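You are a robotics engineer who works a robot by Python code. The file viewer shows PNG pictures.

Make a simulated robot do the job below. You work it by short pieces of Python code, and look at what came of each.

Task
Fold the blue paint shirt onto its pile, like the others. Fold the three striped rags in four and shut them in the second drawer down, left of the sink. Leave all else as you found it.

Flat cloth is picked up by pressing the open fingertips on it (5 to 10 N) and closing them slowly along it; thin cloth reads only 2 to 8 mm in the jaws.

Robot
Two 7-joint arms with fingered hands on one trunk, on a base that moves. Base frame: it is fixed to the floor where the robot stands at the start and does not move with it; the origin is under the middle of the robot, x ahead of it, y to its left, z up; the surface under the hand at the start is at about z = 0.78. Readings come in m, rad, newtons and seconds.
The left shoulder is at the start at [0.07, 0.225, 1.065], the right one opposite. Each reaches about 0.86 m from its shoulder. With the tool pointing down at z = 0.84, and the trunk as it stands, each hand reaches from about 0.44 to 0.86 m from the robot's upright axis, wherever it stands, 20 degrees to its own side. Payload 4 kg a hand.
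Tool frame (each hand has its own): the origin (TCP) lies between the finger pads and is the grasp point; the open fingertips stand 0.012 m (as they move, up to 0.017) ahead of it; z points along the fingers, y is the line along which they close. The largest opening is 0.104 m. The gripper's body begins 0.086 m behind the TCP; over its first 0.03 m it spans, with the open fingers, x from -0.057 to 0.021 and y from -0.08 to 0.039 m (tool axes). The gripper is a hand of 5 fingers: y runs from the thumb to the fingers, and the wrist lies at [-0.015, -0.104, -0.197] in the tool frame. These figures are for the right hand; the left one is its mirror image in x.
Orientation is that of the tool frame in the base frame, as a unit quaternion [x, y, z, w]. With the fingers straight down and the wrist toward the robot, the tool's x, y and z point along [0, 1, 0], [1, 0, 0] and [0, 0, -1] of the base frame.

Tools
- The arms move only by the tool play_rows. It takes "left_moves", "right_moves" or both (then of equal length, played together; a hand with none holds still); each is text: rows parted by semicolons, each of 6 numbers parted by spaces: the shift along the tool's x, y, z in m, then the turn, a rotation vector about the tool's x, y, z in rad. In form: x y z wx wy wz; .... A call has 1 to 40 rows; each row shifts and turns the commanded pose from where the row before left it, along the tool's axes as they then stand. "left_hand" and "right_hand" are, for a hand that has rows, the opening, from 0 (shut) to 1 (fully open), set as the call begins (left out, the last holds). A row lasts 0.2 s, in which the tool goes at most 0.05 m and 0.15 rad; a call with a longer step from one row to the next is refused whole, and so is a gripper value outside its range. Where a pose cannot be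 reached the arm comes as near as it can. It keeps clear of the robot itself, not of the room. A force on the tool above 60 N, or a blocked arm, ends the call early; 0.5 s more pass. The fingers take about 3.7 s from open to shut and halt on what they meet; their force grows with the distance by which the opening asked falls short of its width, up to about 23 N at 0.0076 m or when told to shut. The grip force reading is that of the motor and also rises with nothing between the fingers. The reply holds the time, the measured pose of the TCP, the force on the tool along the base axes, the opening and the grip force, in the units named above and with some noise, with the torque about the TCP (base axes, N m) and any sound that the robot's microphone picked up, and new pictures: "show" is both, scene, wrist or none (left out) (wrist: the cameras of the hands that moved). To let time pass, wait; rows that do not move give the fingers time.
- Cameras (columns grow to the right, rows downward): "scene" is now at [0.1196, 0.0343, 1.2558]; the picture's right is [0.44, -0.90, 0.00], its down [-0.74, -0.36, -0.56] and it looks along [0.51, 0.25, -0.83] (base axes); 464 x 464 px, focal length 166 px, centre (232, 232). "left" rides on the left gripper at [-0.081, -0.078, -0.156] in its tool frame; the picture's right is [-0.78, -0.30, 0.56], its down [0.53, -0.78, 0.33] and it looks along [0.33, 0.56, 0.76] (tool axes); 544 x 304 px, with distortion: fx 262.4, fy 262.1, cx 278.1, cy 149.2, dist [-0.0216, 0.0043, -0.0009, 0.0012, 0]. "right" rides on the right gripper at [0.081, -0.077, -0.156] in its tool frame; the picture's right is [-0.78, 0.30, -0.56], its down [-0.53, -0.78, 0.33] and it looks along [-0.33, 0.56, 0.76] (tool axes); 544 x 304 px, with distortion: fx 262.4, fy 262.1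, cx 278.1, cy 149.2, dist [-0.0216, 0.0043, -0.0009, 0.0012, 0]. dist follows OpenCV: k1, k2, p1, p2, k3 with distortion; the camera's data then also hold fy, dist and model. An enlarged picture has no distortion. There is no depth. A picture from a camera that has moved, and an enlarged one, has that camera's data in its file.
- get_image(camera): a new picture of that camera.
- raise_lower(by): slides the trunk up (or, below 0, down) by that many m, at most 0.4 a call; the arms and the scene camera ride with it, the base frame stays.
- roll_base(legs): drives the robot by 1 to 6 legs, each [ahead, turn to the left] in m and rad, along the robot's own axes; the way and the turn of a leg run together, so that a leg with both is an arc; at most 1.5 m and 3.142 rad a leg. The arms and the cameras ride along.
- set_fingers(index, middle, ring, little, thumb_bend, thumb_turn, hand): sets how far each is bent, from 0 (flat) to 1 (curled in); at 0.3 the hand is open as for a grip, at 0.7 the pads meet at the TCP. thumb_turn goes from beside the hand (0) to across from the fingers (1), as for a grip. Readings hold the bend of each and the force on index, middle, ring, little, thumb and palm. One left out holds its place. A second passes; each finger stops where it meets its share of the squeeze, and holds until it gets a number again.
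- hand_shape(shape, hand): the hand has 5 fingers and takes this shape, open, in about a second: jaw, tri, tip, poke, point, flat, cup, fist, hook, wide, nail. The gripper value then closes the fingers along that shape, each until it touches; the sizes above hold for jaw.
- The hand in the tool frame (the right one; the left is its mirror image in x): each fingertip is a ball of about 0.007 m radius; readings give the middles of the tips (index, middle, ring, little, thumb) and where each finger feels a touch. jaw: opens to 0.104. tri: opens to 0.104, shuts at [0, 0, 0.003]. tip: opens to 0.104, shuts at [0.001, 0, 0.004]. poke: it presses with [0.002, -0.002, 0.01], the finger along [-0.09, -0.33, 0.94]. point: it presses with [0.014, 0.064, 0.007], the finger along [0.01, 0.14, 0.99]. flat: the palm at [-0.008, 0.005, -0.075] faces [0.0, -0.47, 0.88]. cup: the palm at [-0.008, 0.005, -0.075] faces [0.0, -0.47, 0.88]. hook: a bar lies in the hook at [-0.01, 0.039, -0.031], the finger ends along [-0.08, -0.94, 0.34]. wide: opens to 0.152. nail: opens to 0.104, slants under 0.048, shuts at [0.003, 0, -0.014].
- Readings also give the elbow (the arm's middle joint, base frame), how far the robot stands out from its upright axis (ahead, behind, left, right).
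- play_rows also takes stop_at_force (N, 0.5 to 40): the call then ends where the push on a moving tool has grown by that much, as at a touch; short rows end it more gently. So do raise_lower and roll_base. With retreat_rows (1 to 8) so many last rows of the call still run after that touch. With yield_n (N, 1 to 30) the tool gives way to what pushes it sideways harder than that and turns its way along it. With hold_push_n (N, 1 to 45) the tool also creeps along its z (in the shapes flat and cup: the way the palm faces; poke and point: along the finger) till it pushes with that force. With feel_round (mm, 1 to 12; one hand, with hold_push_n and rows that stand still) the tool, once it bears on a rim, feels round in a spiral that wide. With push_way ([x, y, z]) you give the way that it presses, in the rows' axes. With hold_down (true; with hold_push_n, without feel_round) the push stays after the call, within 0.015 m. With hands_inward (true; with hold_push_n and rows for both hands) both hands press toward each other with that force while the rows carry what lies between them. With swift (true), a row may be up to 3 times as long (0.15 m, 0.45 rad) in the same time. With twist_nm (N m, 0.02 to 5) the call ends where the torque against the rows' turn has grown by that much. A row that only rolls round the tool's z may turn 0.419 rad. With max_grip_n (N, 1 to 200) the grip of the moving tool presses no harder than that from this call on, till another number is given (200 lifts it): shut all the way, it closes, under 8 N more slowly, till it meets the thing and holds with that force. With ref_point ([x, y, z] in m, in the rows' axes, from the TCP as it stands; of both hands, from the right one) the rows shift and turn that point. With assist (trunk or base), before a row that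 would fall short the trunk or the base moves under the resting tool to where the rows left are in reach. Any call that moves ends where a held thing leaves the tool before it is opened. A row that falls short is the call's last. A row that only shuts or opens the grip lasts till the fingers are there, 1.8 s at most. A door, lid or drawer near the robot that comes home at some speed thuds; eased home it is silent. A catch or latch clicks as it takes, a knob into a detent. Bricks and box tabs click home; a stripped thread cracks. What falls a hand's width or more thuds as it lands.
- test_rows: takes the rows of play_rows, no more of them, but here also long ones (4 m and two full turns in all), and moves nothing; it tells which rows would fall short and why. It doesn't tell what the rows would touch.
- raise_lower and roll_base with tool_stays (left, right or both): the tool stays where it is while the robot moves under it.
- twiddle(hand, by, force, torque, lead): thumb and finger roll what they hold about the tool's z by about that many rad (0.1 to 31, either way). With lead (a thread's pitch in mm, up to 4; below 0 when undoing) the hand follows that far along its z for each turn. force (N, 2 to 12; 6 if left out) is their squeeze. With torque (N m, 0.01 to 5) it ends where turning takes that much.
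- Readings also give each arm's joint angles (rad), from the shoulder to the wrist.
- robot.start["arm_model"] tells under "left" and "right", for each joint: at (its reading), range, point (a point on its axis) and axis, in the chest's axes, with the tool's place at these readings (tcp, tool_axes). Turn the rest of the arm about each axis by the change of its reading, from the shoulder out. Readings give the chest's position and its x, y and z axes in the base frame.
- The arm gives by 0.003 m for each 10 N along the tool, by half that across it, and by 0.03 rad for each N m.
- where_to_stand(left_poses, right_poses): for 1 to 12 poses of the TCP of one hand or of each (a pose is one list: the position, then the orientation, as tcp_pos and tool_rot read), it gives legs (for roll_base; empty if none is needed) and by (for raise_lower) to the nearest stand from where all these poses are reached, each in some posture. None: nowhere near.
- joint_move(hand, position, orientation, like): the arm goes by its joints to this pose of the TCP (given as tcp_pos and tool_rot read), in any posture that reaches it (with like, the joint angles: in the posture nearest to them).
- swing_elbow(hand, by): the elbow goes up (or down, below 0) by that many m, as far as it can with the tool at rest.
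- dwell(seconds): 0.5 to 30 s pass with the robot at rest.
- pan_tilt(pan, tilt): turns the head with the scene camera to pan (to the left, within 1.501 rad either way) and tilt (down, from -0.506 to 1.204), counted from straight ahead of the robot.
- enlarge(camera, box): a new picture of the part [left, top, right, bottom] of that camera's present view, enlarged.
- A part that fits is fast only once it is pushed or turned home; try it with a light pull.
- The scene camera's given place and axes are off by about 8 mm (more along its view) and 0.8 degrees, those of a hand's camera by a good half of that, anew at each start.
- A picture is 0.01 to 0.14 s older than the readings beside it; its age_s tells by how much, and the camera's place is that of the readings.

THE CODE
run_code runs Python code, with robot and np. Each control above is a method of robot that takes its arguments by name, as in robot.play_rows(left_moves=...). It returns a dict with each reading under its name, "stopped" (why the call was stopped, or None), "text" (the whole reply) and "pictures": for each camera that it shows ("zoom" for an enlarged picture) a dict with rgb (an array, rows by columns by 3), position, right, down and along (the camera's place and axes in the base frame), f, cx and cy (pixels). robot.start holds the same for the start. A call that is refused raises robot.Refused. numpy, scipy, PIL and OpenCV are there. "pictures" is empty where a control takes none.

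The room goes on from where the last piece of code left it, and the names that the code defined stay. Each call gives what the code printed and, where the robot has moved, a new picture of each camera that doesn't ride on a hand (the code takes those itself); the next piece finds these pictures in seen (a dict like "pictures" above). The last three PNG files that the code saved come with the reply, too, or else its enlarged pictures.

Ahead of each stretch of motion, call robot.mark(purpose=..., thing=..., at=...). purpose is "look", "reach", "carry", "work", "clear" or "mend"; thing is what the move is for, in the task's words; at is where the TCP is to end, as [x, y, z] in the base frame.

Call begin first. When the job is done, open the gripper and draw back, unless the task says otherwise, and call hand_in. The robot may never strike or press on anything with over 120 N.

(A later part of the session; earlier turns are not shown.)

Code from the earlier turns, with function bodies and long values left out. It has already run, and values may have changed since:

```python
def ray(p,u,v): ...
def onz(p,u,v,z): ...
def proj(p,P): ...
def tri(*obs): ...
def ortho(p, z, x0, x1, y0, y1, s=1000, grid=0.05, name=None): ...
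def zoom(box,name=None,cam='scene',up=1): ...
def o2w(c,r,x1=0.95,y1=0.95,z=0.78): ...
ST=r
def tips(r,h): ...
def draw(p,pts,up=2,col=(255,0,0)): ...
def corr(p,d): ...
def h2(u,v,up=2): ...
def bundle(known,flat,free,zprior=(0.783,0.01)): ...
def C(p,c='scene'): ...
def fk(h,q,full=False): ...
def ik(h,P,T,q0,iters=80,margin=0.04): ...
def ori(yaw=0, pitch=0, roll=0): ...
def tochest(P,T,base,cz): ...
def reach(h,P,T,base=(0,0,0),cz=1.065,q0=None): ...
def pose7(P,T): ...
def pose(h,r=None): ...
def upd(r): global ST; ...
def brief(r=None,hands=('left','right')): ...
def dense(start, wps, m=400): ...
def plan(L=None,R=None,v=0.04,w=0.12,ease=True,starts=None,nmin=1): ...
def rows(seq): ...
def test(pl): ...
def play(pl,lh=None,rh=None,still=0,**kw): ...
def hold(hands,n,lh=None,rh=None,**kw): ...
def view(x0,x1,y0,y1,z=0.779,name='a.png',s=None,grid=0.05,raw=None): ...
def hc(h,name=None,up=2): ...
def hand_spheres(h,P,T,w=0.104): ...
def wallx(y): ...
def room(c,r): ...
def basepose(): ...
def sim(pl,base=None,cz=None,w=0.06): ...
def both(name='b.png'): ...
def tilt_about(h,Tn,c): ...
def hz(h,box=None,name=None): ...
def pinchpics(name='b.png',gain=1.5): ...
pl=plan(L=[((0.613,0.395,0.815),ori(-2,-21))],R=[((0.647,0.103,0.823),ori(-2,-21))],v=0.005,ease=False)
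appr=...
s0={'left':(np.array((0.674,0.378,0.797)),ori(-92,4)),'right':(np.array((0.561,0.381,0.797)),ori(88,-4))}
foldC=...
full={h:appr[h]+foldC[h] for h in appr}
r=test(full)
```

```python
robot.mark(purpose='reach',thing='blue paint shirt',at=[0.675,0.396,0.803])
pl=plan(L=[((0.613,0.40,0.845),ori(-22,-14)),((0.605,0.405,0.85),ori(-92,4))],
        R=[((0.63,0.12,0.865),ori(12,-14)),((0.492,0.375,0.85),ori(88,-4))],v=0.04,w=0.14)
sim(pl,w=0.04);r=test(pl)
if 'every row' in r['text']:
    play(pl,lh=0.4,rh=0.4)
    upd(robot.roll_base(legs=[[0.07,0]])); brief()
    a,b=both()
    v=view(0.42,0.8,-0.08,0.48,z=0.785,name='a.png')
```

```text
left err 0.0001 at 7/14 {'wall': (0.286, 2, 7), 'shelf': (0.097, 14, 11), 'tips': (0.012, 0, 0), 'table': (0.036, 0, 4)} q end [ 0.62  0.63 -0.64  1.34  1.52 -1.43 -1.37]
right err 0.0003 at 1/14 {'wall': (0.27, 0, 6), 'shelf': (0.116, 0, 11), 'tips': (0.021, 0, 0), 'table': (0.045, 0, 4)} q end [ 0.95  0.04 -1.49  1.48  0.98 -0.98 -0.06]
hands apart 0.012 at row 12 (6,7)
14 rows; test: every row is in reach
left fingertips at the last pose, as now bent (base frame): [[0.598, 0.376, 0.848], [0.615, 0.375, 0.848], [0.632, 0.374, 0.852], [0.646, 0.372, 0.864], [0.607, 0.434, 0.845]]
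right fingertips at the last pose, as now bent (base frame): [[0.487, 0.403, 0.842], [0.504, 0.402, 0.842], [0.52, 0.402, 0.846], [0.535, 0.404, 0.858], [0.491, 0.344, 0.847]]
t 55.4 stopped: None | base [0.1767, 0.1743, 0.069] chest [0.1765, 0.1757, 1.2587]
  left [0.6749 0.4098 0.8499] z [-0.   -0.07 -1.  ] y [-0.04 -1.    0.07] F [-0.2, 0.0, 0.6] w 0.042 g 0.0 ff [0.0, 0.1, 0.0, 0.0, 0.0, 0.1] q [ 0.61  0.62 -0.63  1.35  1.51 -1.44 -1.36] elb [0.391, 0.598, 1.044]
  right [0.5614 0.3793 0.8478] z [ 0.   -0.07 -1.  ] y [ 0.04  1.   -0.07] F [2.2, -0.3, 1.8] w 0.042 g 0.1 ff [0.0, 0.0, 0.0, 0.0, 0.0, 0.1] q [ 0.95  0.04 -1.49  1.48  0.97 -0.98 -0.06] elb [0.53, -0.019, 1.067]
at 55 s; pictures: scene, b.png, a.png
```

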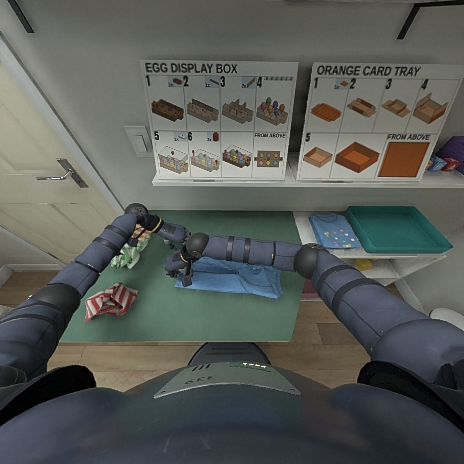

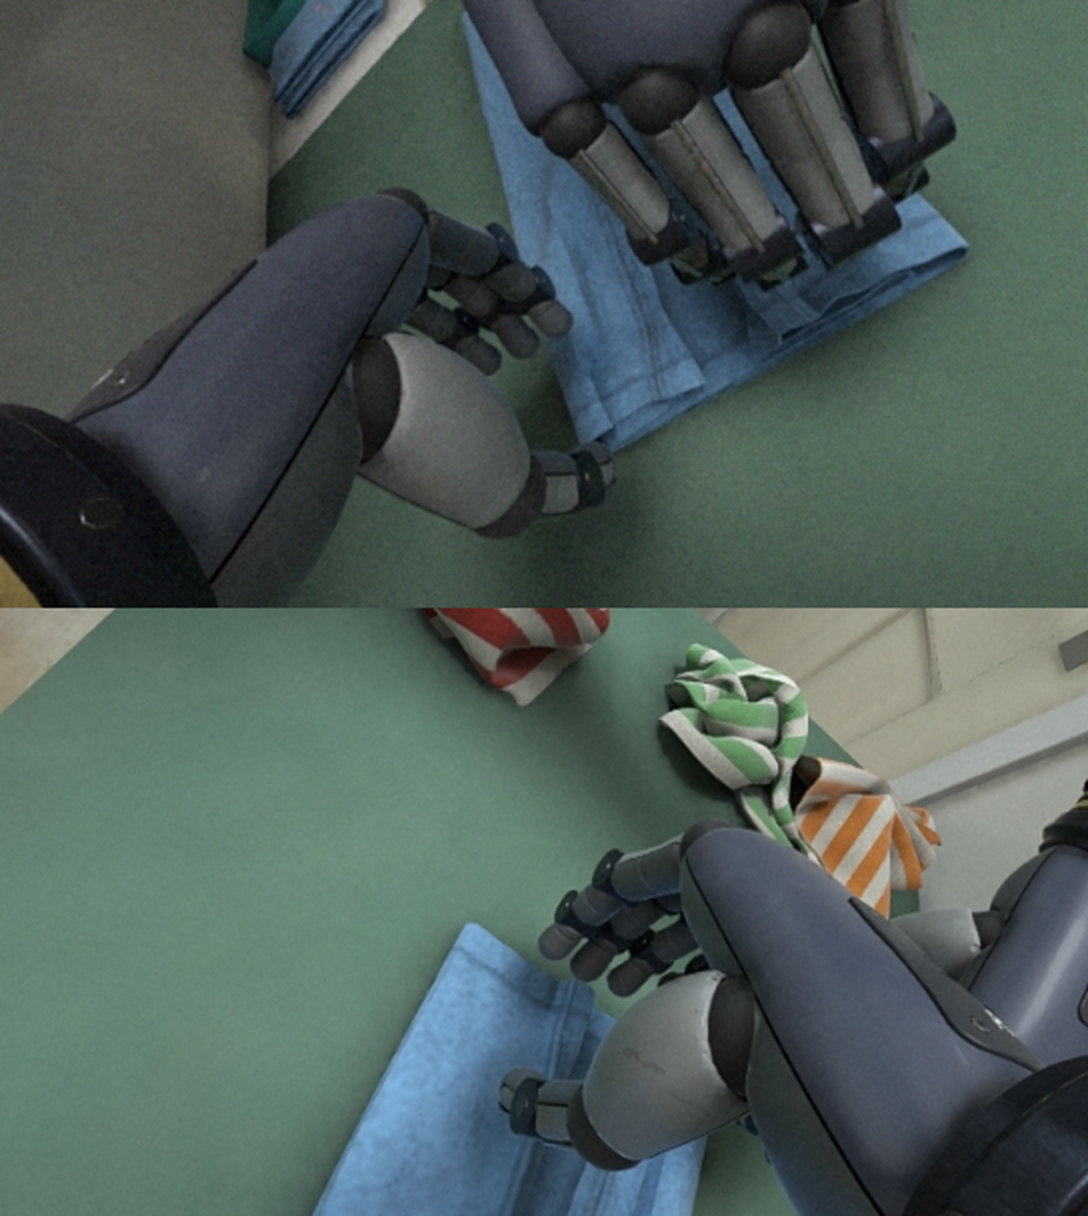

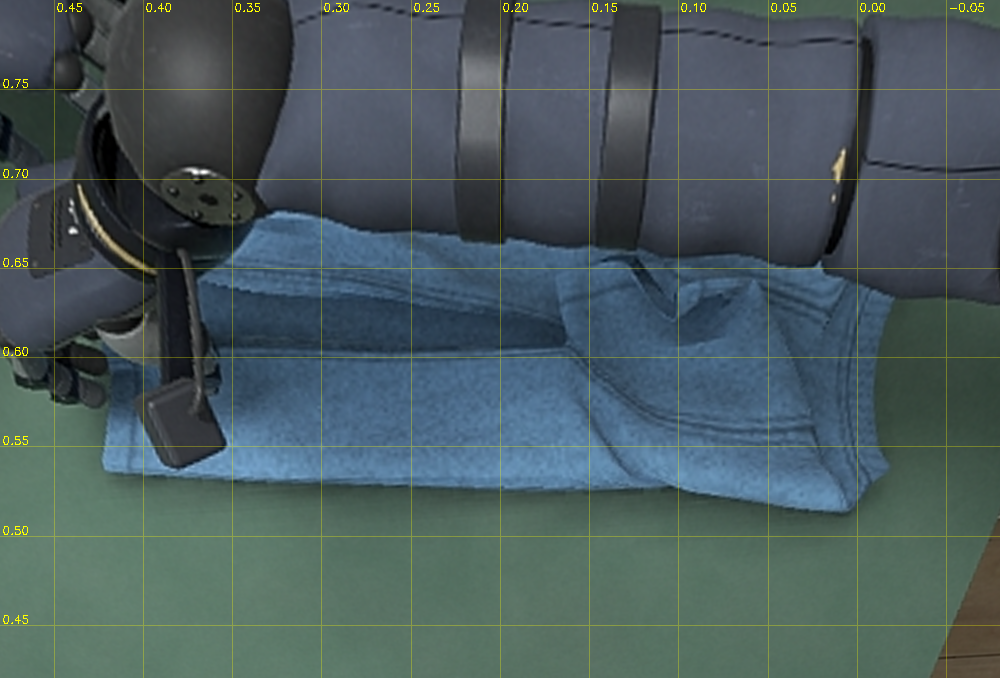

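```python
print(onz(a,612/2,452/2,0.782),onz(a,790/2,362/2,0.782),onz(a,965/2,262/2,0.782))
pl=plan(L=[((0.675,0.399,0.82),ori(-92,4)),((0.675,0.397,0.799),ori(-92,4))],R=[((0.562,0.397,0.82),ori(88,-4)),((0.562,0.400,0.799),ori(88,-4))],v=0.02)
play(pl,still=6,hold_push_n=7); brief()
print(ST['left_wrist_torque'],ST['right_wrist_torque'])
print(tips(ST,'left'),tips(ST,'right'))
a,b=pinchpics()
```

```text
[0.6958 0.4106 0.782 ] [0.6101 0.4163 0.782 ] [0.5417 0.4174 0.782 ]
t 58.1 stopped: None | base [0.1765, 0.1743, 0.071] chest [0.1768, 0.1756, 1.2588]
  left [0.6745 0.3972 0.8042] z [ 0.   -0.07 -1.  ] y [-0.04 -1.    0.07] F [0.0, -1.2, 0.0] w 0.042 g 0.1 ff [0.0, 0.0, 0.0, 0.0, 0.1, 0.1] q [ 0.58  0.56 -0.66  1.25  1.47 -1.37 -1.44] elb [0.392, 0.581, 1.029]
  right [0.5622 0.4007 0.8053] z [ 0.   -0.07 -1.  ] y [ 0.04  1.   -0.07] F [-0.2, -2.4, 2.8] w 0.042 g 0.0 ff [0.0, 0.1, 0.0, 0.0, 0.0, 0.0] q [ 0.89 -0.05 -1.52  1.3   0.96 -0.9  -0.13] elb [0.515, 0.008, 1.053]
  >> ["left joints allow a turn about the tool's z of: [1.92, -1.571]", "right joints allow a turn about the tool's z of: [1.047, -0.873]"]
[0.18, 0.08, -0.04] [0.23, -0.15, -0.12]
[[0.6676 0.3694 0.8012]
 [0.6839 0.3688 0.8021]
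 [0.7006 0.3674 0.8066]
 [0.716  0.3658 0.818 ]
 [0.676  0.4261 0.7991]] [[0.5564 0.4278 0.7989]
 [0.574  0.4287 0.7989]
 [0.5903 0.4294 0.8033]
 [0.6053 0.4292 0.8151]
 [0.5617 0.3713 0.8049]]
at 58 s; pictures: scene, b.png
```

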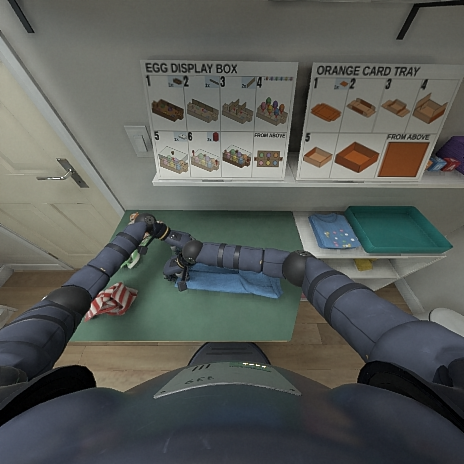

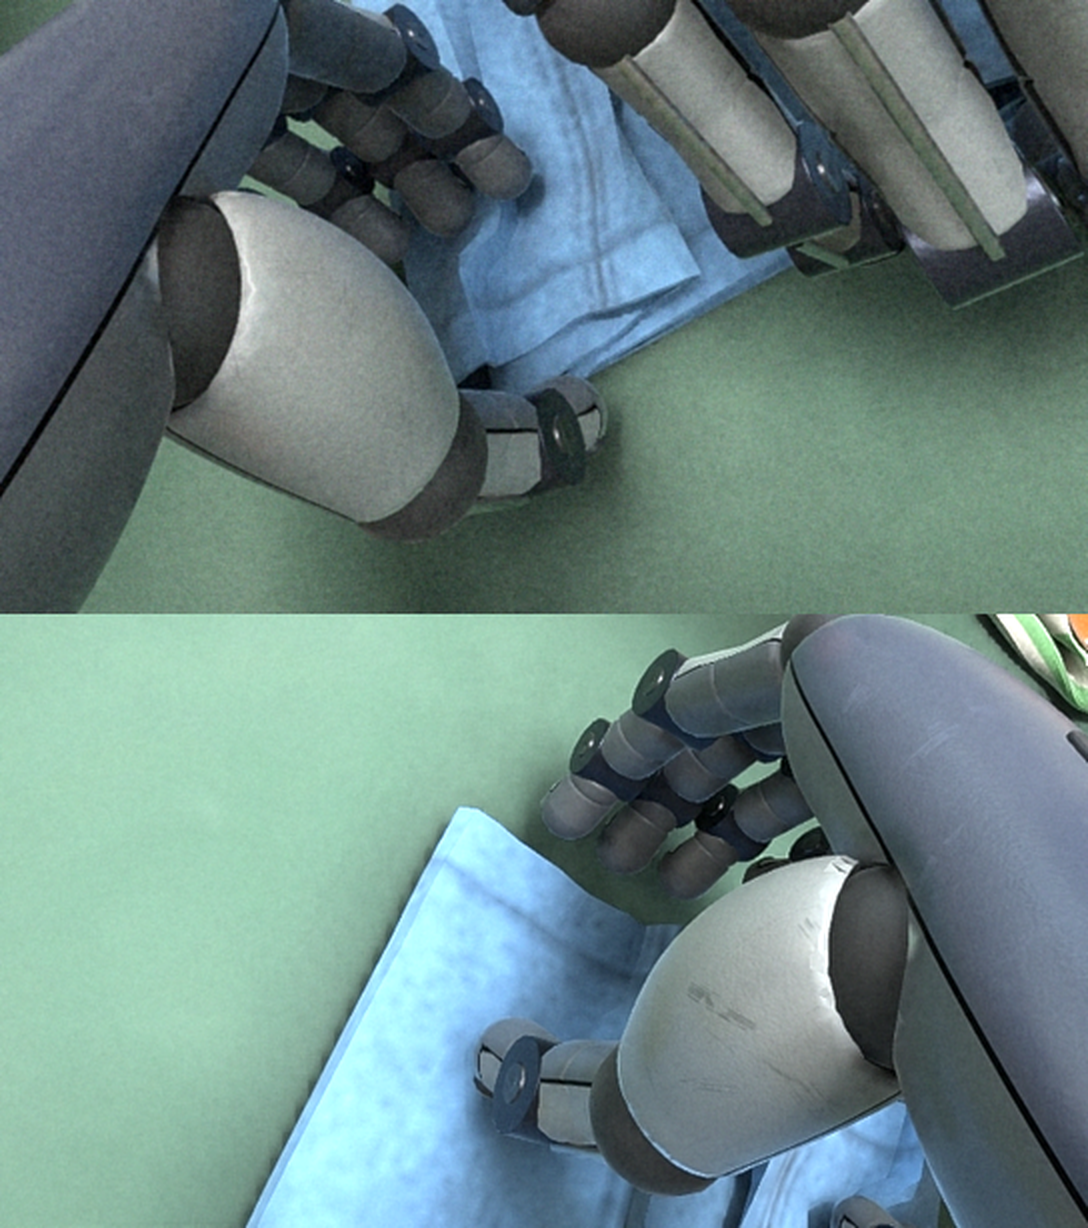

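```python
def press(hands,f=7,maxn=4,n=4,need=0.7):
    for i in range(maxn):
        hold(hands,n if i==0 else 3,hold_push_n=f)
        if ST['stopped'] or all(-np.dot(ST[h+'_force'],pose(h)[1][:,2])>need*f for h in hands): break
pl=plan(L=[((0.6745,0.392,0.797),ori(-92,4))],R=[((0.562,0.396,0.797),ori(88,-4))],v=0.005,ease=False)
play(pl)
press(['left','right']); brief()
print(ST['left_wrist_torque'],ST['right_wrist_torque'])
print(tips(ST,'left'),tips(ST,'right'))
a,b=pinchpics()
```

```text
t 60.1 stopped: None | base [0.1765, 0.1743, 0.071] chest [0.176, 0.1753, 1.2589]
  left [0.6749 0.3918 0.7945] z [-0.   -0.07 -1.  ] y [-0.03 -1.    0.07] F [0.1, 0.5, 5.9] w 0.042 g 0.0 ff [0.1, 0.0, 0.1, 0.1, 4.7, 0.0] q [ 0.59  0.54 -0.66  1.21  1.46 -1.36 -1.46] elb [0.394, 0.574, 1.026]
  right [0.5609 0.3954 0.7944] z [-0.01 -0.07 -1.  ] y [ 0.03  1.   -0.07] F [0.7, 1.6, 5.5] w 0.042 g 0.0 ff [0.9, 1.2, 0.0, 0.0, 0.0, 0.1] q [ 0.87 -0.04 -1.52  1.29  0.97 -0.88 -0.16] elb [0.511, 0.004, 1.048]
  >> ["left joints allow a turn about the tool's z of: [1.92, -1.571]", "right joints allow a turn about the tool's z of: [1.047, -0.698]"]
[0.12, 0.08, 0.16] [-0.28, -0.1, 0.23]
[[0.668  0.3639 0.7915]
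 [0.6843 0.3635 0.7924]
 [0.7011 0.3621 0.7967]
 [0.7165 0.3604 0.8081]
 [0.6763 0.4207 0.7894]] [[0.555  0.4225 0.7881]
 [0.5726 0.4234 0.788 ]
 [0.5889 0.4242 0.7923]
 [0.604  0.424  0.804 ]
 [0.5605 0.366  0.7939]]
at 60 s; pictures: scene, b.png
```

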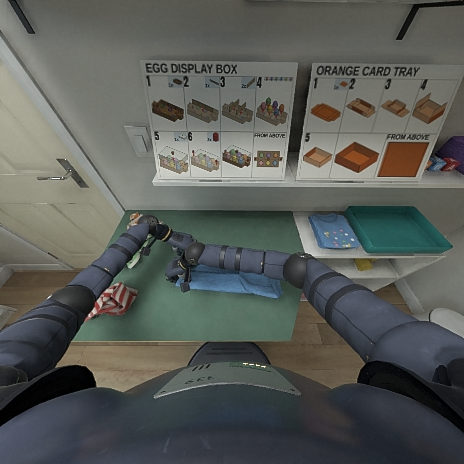

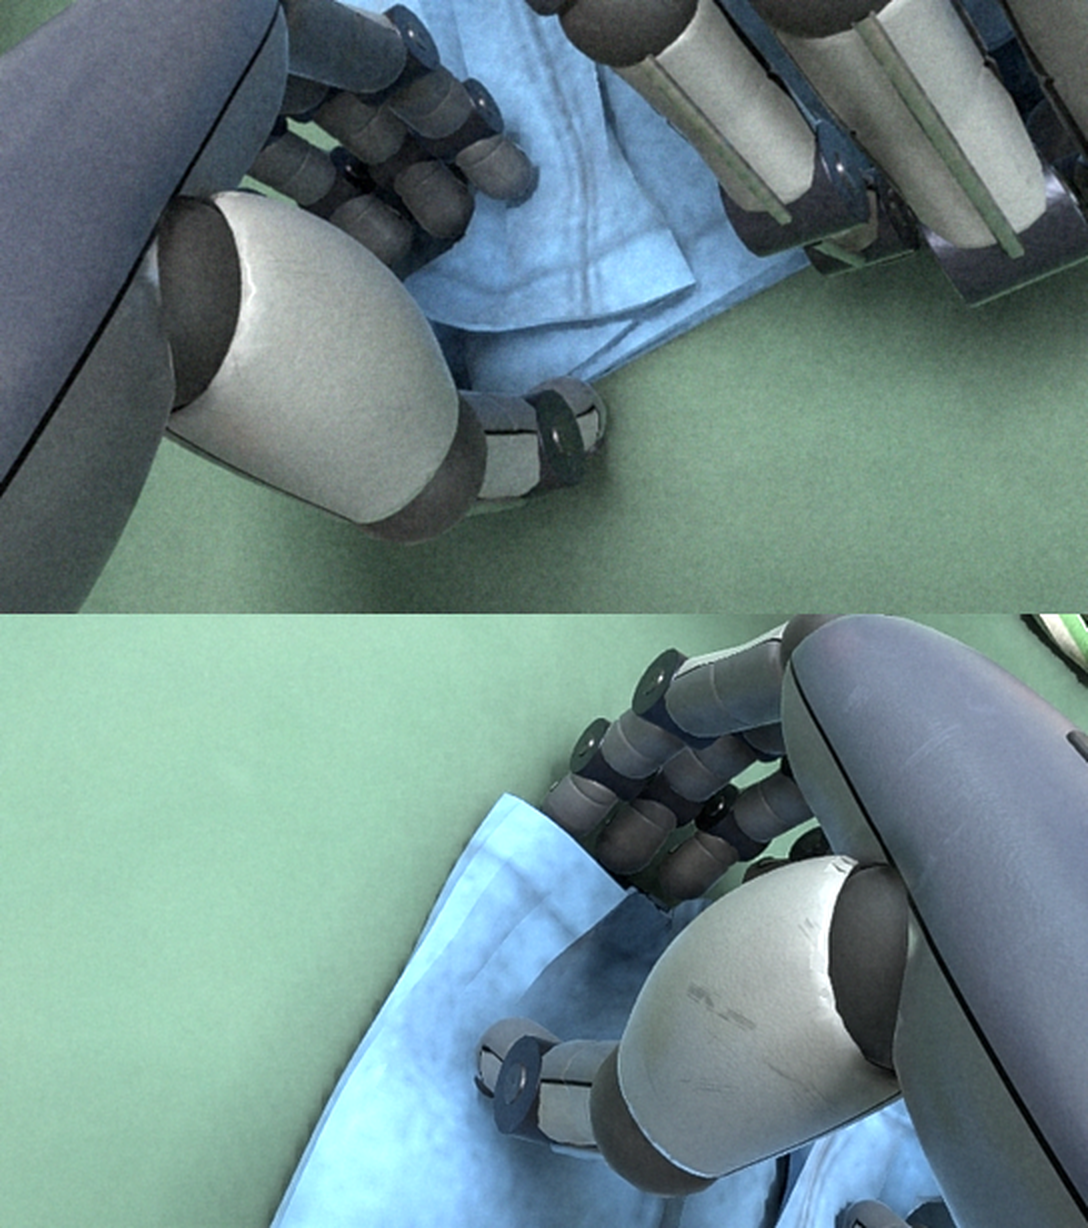

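```python
robot.mark(purpose='work',thing='blue paint shirt',at=[0.65,0.018,0.825])
PL,TL_=pose('left');PR,TR_=pose('right')
pl=plan(L=[(PL+[-0.0006,-0.017,0],TL_)],R=[(PR+[-0.0006,-0.017,0],TR_)],v=0.003,ease=False)
play(pl,lh=0,rh=0,still=3,hold_push_n=7); brief()
print(ST['left_fingertips'],ST['right_fingertips'])
a,b=pinchpics('a.png')
pl=plan(L=[((0.6735,0.371,0.815),ori(-92,3)),((0.671,0.335,0.865),ori(-92,0))],R=[((0.560,0.375,0.815),ori(88,-3)),((0.558,0.34,0.865),ori(88,1))],v=0.02)
r=test(pl)
play(pl);brief()
a,b=both()
```

```text
t 62.4 stopped: None | base [0.1764, 0.1743, 0.069] chest [0.1752, 0.1747, 1.2588]
  left [0.6742 0.3732 0.7955] z [-0.   -0.07 -1.  ] y [-0.04 -1.    0.07] F [0.6, -0.1, 8.1] w 0.0 g 23.2 ff [0.0, 0.0, 0.0, 0.0, 0.0, 0.0] q [ 0.58  0.52 -0.68  1.23  1.44 -1.35 -1.43] elb [0.396, 0.568, 1.023]
  right [0.5595 0.379  0.7944] z [-0.01 -0.07 -1.  ] y [ 0.03  1.   -0.07] F [1.0, 2.6, 7.4] w 0.0 g 22.9 ff [0.1, 0.4, 0.1, 0.1, 0.0, 0.0] q [ 0.87  0.01 -1.52  1.35  0.96 -0.88 -0.15] elb [0.512, -0.012, 1.046]
  >> ["left joints allow a turn about the tool's z of: [1.92, -1.571]", "right joints allow a turn about the tool's z of: [1.222, -0.873]"]
[[-0.0057, 0.0048, 0.0047], [0.0113, 0.0043, 0.0051], [0.0277, -0.0004, 0.0008], [0.0429, 0.0008, -0.0118], [-0.0008, -0.0127, 0.0043]] [[0.0062, 0.0043, 0.0053], [-0.0111, 0.0051, 0.0062], [-0.0278, 0.0011, 0.0013], [-0.0415, 0.0023, -0.0122], [0.0003, -0.0113, 0.0035]]
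6 rows; test: every row is in reach
left fingertips at the last pose, as now bent (base frame): [[0.664, 0.333, 0.856], [0.681, 0.332, 0.856], [0.699, 0.335, 0.86], [0.714, 0.334, 0.873], [0.671, 0.348, 0.857]]
right fingertips at the last pose, as now bent (base frame): [[0.552, 0.345, 0.857], [0.569, 0.344, 0.856], [0.588, 0.339, 0.861], [0.602, 0.34, 0.874], [0.557, 0.329, 0.858]]
t 64.8 stopped: None | base [0.1764, 0.1743, 0.071] chest [0.1769, 0.1756, 1.2588]
  left [0.6712 0.3363 0.861 ] z [-0. -0. -1.] y [-0.04 -1.    0.  ] F [-0.8, -0.4, -0.9] w 0.0 g 22.8 ff [0.1, 0.0, 0.1, 0.0, 0.1, 0.1] q [ 0.64  0.52 -0.71  1.47  1.36 -1.42 -1.14] elb [0.409, 0.57, 1.0339]
  right [0.5596 0.339  0.8619] z [-0.    0.02 -1.  ] y [0.03 1.   0.02] F [0.4, -0.2, 0.5] w 0.0 g 22.7 ff [0.1, 0.1, 0.0, 0.0, 0.0, 0.1] q [ 0.91  0.21 -1.44  1.66  0.98 -0.94 -0.08] elb [0.523, -0.076, 1.06]
  >> ["left joints allow a turn about the tool's z of: [2.269, -1.745]", "right joints allow a turn about the tool's z of: [1.571, -1.571]"]
at 65 s; pictures: scene, a.png, b.png
```

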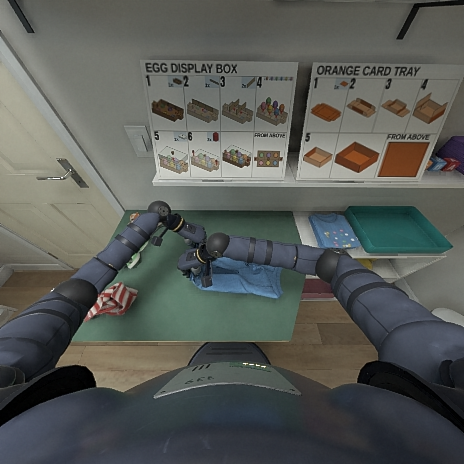

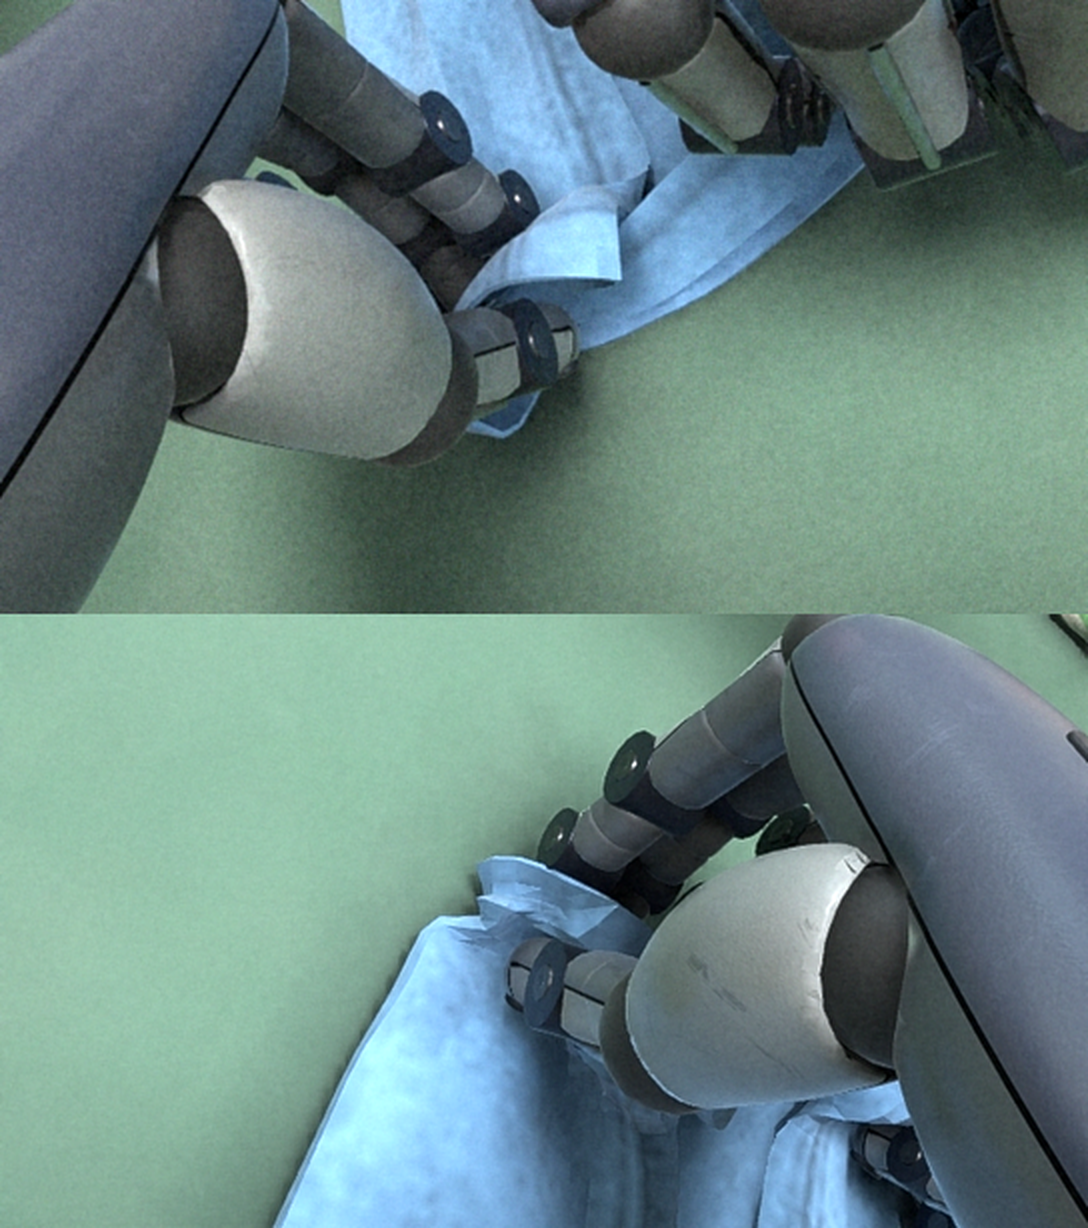

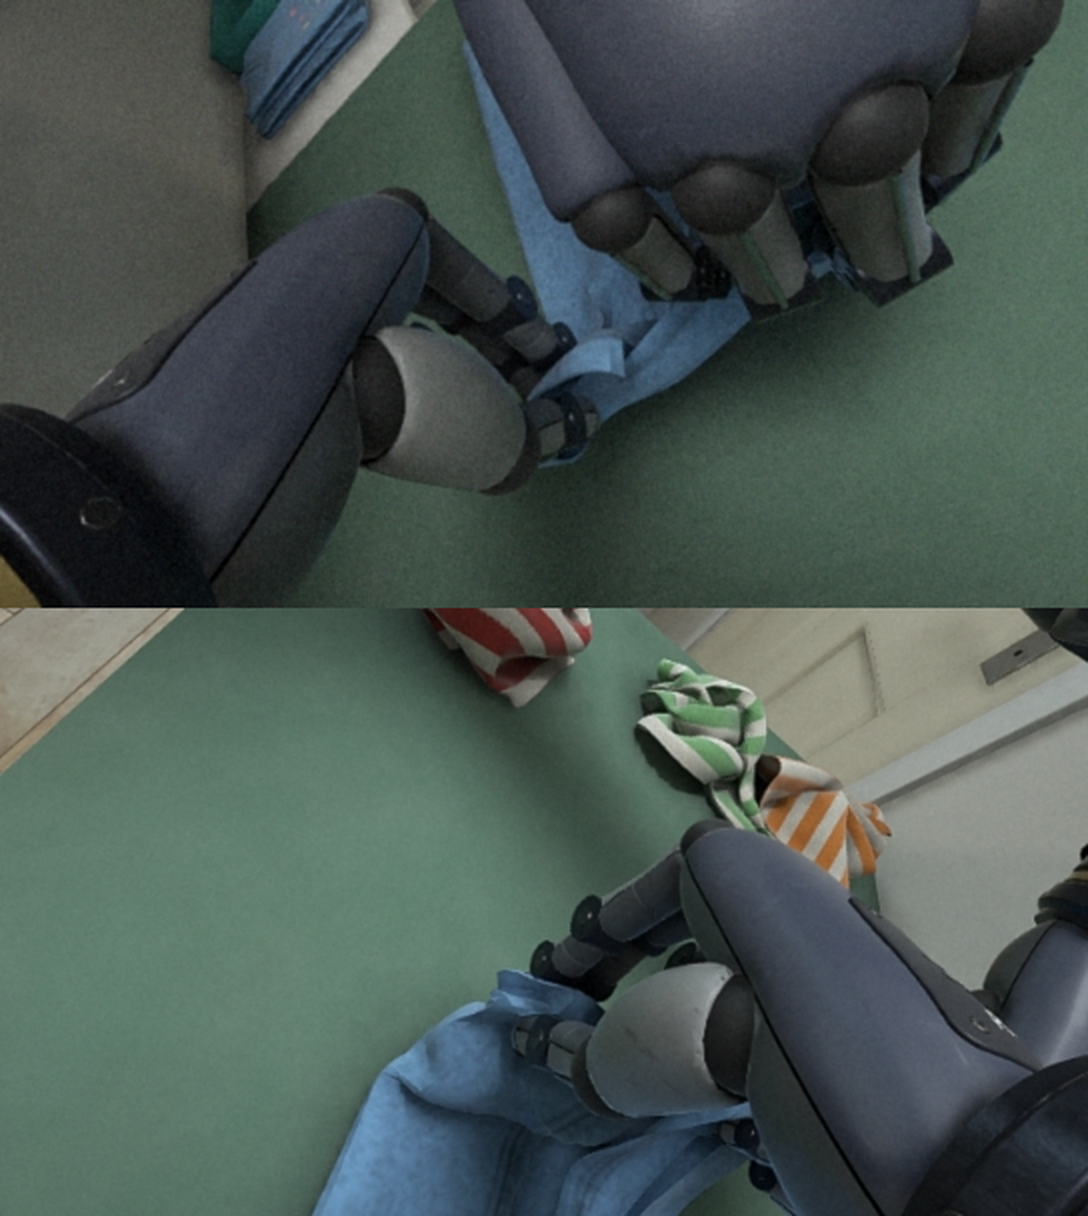

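```python
pl=plan(L=[((0.667,0.27,0.912),ori(-92,-4)),((0.661,0.17,0.925),ori(-92,-8)),((0.654,0.07,0.88),ori(-92,-12)),((0.651,0.024,0.832),ori(-92,-15))],
        R=[((0.554,0.276,0.912),ori(88,6)),((0.548,0.178,0.925),ori(88,12)),((0.541,0.08,0.88),ori(88,18)),((0.538,0.035,0.832),ori(88,22))],v=0.028)
sim(pl,w=0.0);r=test(pl)
if 'every row' in r['text']:
    play(pl);brief()
    a,b=both()
    v=view(0.42,0.8,-0.12,0.35,z=0.79,name='a.png',raw='c.png')
```

```text
left err 0.0002 at 14/15 {'wall': (0.228, 0, 11), 'shelf': (0.024, 2, 11), 'tips': (0.037, 15, 0), 'table': (0.062, 15, 4)} q end [ 0.85 -0.25 -1.13  0.96  0.89 -1.29 -0.67]
right err 0.0003 at 7/15 {'wall': (0.358, 0, 11), 'shelf': (0.154, 0, 11), 'tips': (0.036, 15, 3), 'table': (0.066, 15, 8)} q end [ 0.44  1.14 -1.15  1.87  2.2  -0.61 -1.6 ]
hands apart 0.026 at row 0 (9,7)
15 rows; test: every row is in reach
left fingertips at the last pose, as now bent (base frame): [[0.645, 0.022, 0.825], [0.662, 0.021, 0.825], [0.68, 0.024, 0.83], [0.695, 0.019, 0.842], [0.652, 0.036, 0.83]]
right fingertips at the last pose, as now bent (base frame): [[0.53, 0.042, 0.829], [0.547, 0.042, 0.828], [0.565, 0.035, 0.831], [0.58, 0.031, 0.844], [0.536, 0.028, 0.824]]
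t 69.0 stopped: None | base [0.1765, 0.1743, 0.071] chest [0.1768, 0.1752, 1.2591]
  left [0.6521 0.0244 0.8314] z [ 0.02  0.26 -0.97] y [-0.03 -0.97 -0.26] F [-1.5, 0.6, 2.2] w 0.0 g 23.1 ff [0.0, 0.0, 0.0, 0.0, 0.0, 0.0] q [ 1.01 -0.2  -1.42  0.96  1.18 -1.13 -0.57] elb [0.51, 0.338, 1.093]
  right [0.538  0.0353 0.8315] z [ 0.02  0.37 -0.93] y [0.04 0.93 0.37] F [1.8, -1.2, 0.1] w 0.0 g 23.0 ff [0.0, 0.0, 0.1, 0.0, 0.0, 0.0] q [ 0.44  1.14 -1.14  1.87  2.19 -0.6  -1.59] elb [0.353, -0.331, 1.121]
  >> ["left joints allow a turn about the tool's z of: [0.175, -1.222]", "right joints allow a turn about the tool's z of: [0.524, -1.745]"]
at 70 s; pictures: scene, b.png, c.png, a.png
```

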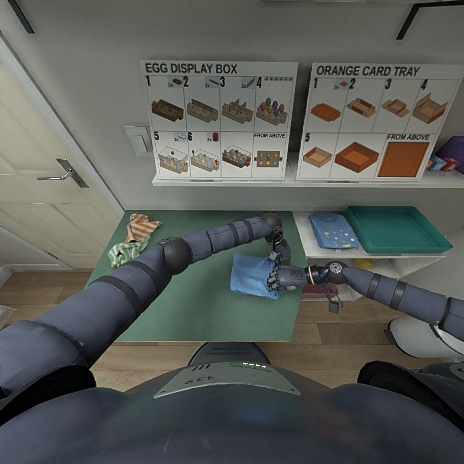

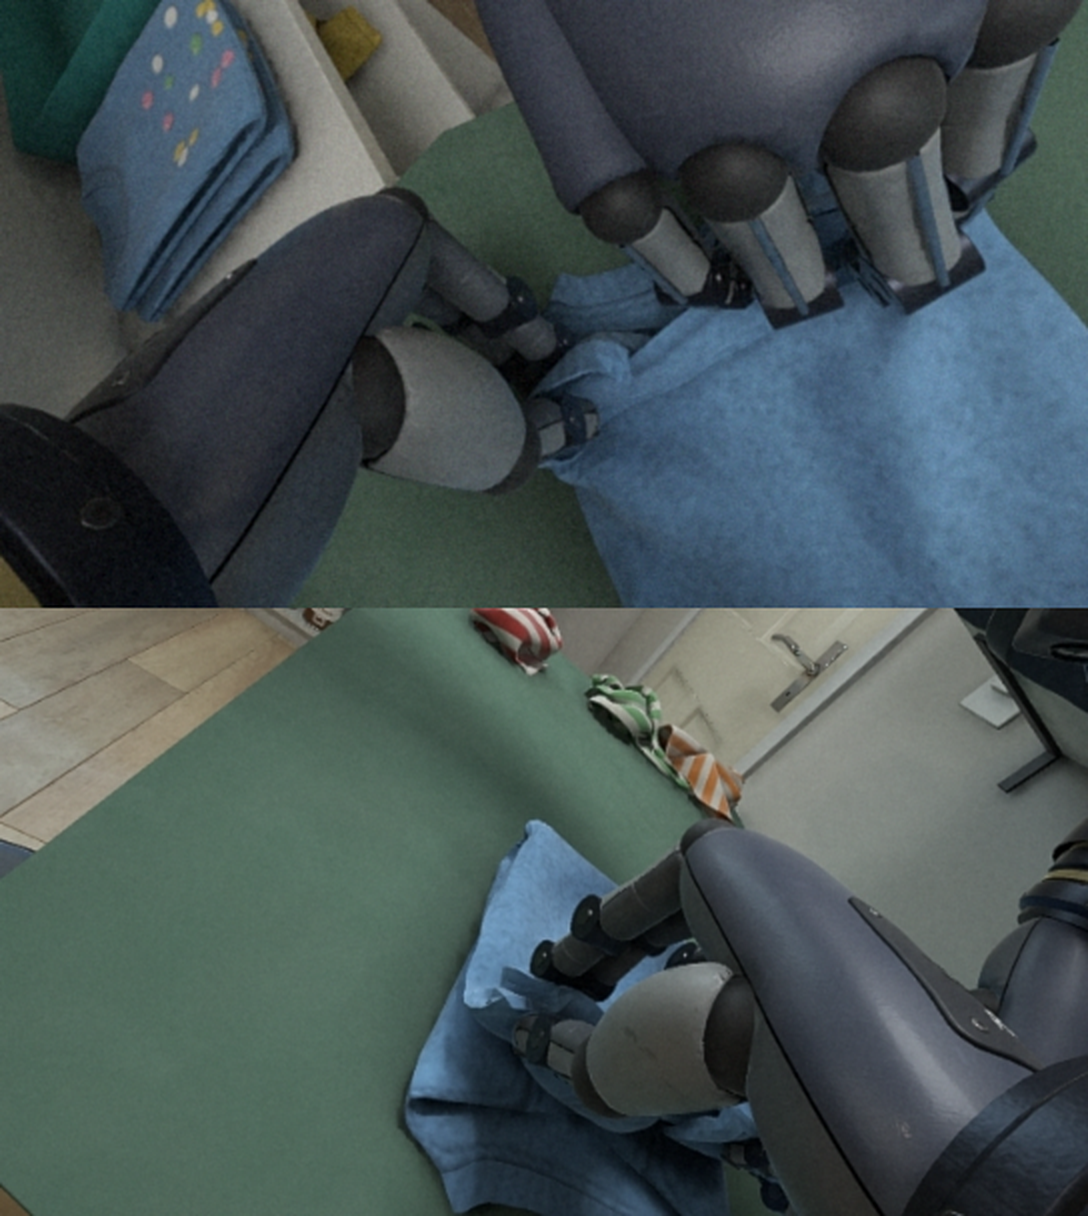

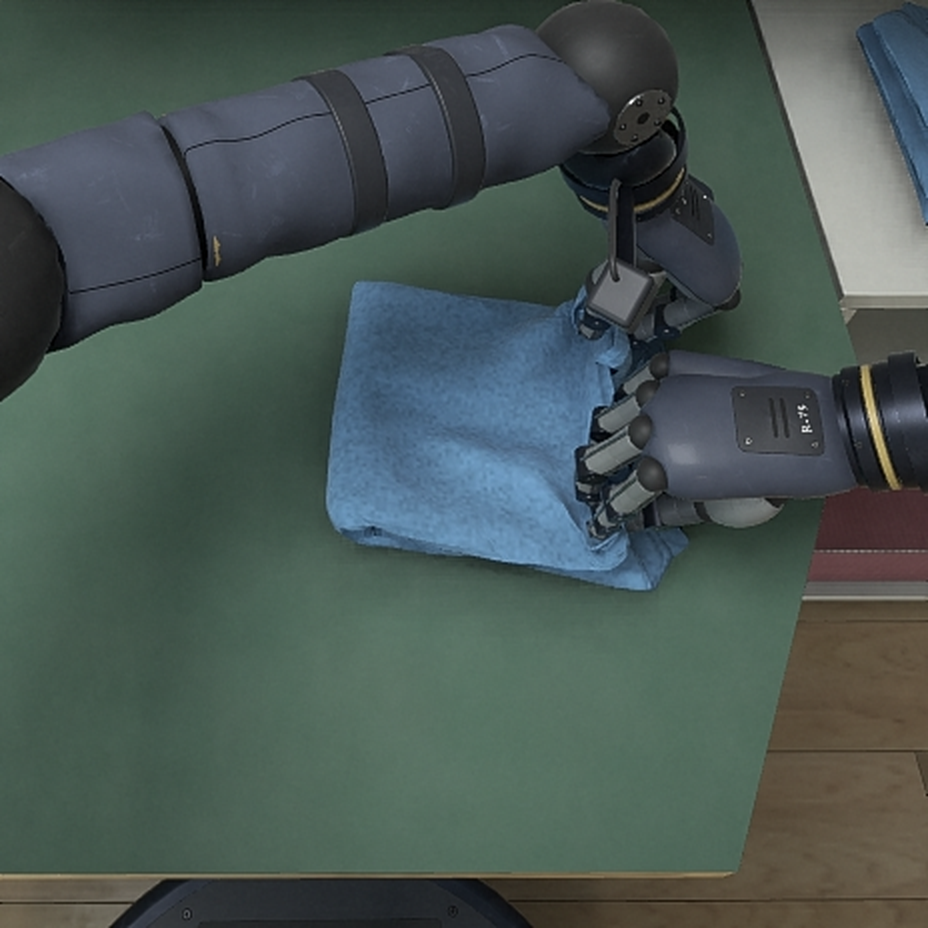

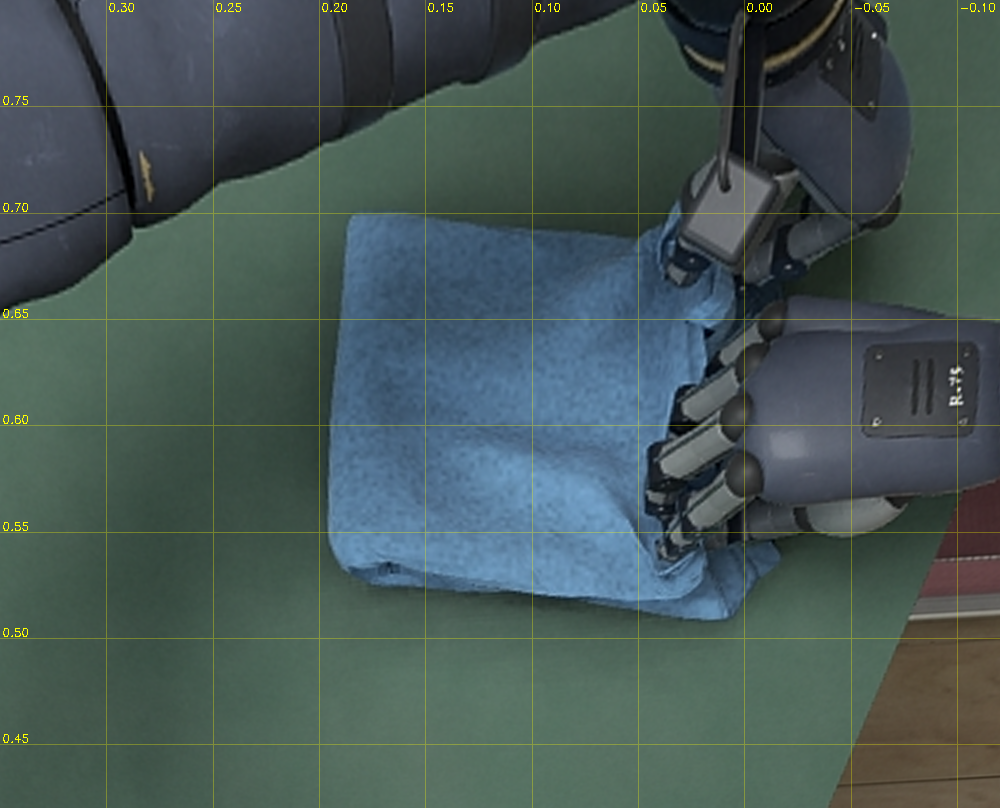

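```python
pl=plan(L=[((0.651,0.021,0.822),ori(-92,-15))],R=[((0.538,0.032,0.824),ori(88,22))],v=0.005,ease=False)
play(pl)
robot.mark(purpose='clear',thing='blue paint shirt',at=[0.651,0.0,0.826])
pl=plan(L=[((0.650,0.001,0.826),ori(-92,-12))],R=[((0.537,0.011,0.828),ori(88,19))],v=0.005,ease=False)
r=test(pl)
play(pl,lh=0.45,rh=0.45,still=1); brief()
a,b=both()
v=view(0.42,0.8,-0.12,0.35,z=0.79,name='a.png',raw='c.png')
```

```text
5 rows; test: every row is in reach
left fingertips at the last pose, as now bent (base frame): [[0.642, -0.002, 0.82], [0.659, -0.003, 0.821], [0.678, 0.0, 0.825], [0.692, -0.004, 0.837], [0.649, 0.013, 0.825]]
right fingertips at the last pose, as now bent (base frame): [[0.529, 0.018, 0.824], [0.546, 0.017, 0.823], [0.563, 0.01, 0.827], [0.578, 0.008, 0.84], [0.534, 0.004, 0.822]]
t 76.0 stopped: None | base [0.1765, 0.1743, 0.071] chest [0.1767, 0.175, 1.259]
  left [0.6501 0.0005 0.8261] z [ 0.01  0.21 -0.98] y [-0.03 -0.98 -0.21] F [-1.0, 1.4, 0.8] w 0.0468 g 0.0 ff [0.0, 0.0, 0.1, 0.1, 0.0, 0.1] q [ 1.02 -0.25 -1.46  0.88  1.25 -1.05 -0.61] elb [0.508, 0.322, 1.097]
  right [0.5366 0.0107 0.8271] z [ 0.02  0.33 -0.94] y [0.03 0.94 0.33] F [2.0, 0.8, 0.6] w 0.0451 g 0.1 ff [0.0, 0.0, 0.0, 0.0, 0.1, 0.0] q [ 0.43  1.18 -1.14  1.87  2.17 -0.62 -1.59] elb [0.347, -0.338, 1.133]
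  >> ["left joints allow a turn about the tool's z of: [0.175, -1.222]", "right joints allow a turn about the tool's z of: [0.524, -1.745]"]
at 76 s; pictures: scene, b.png, c.png, a.png
```

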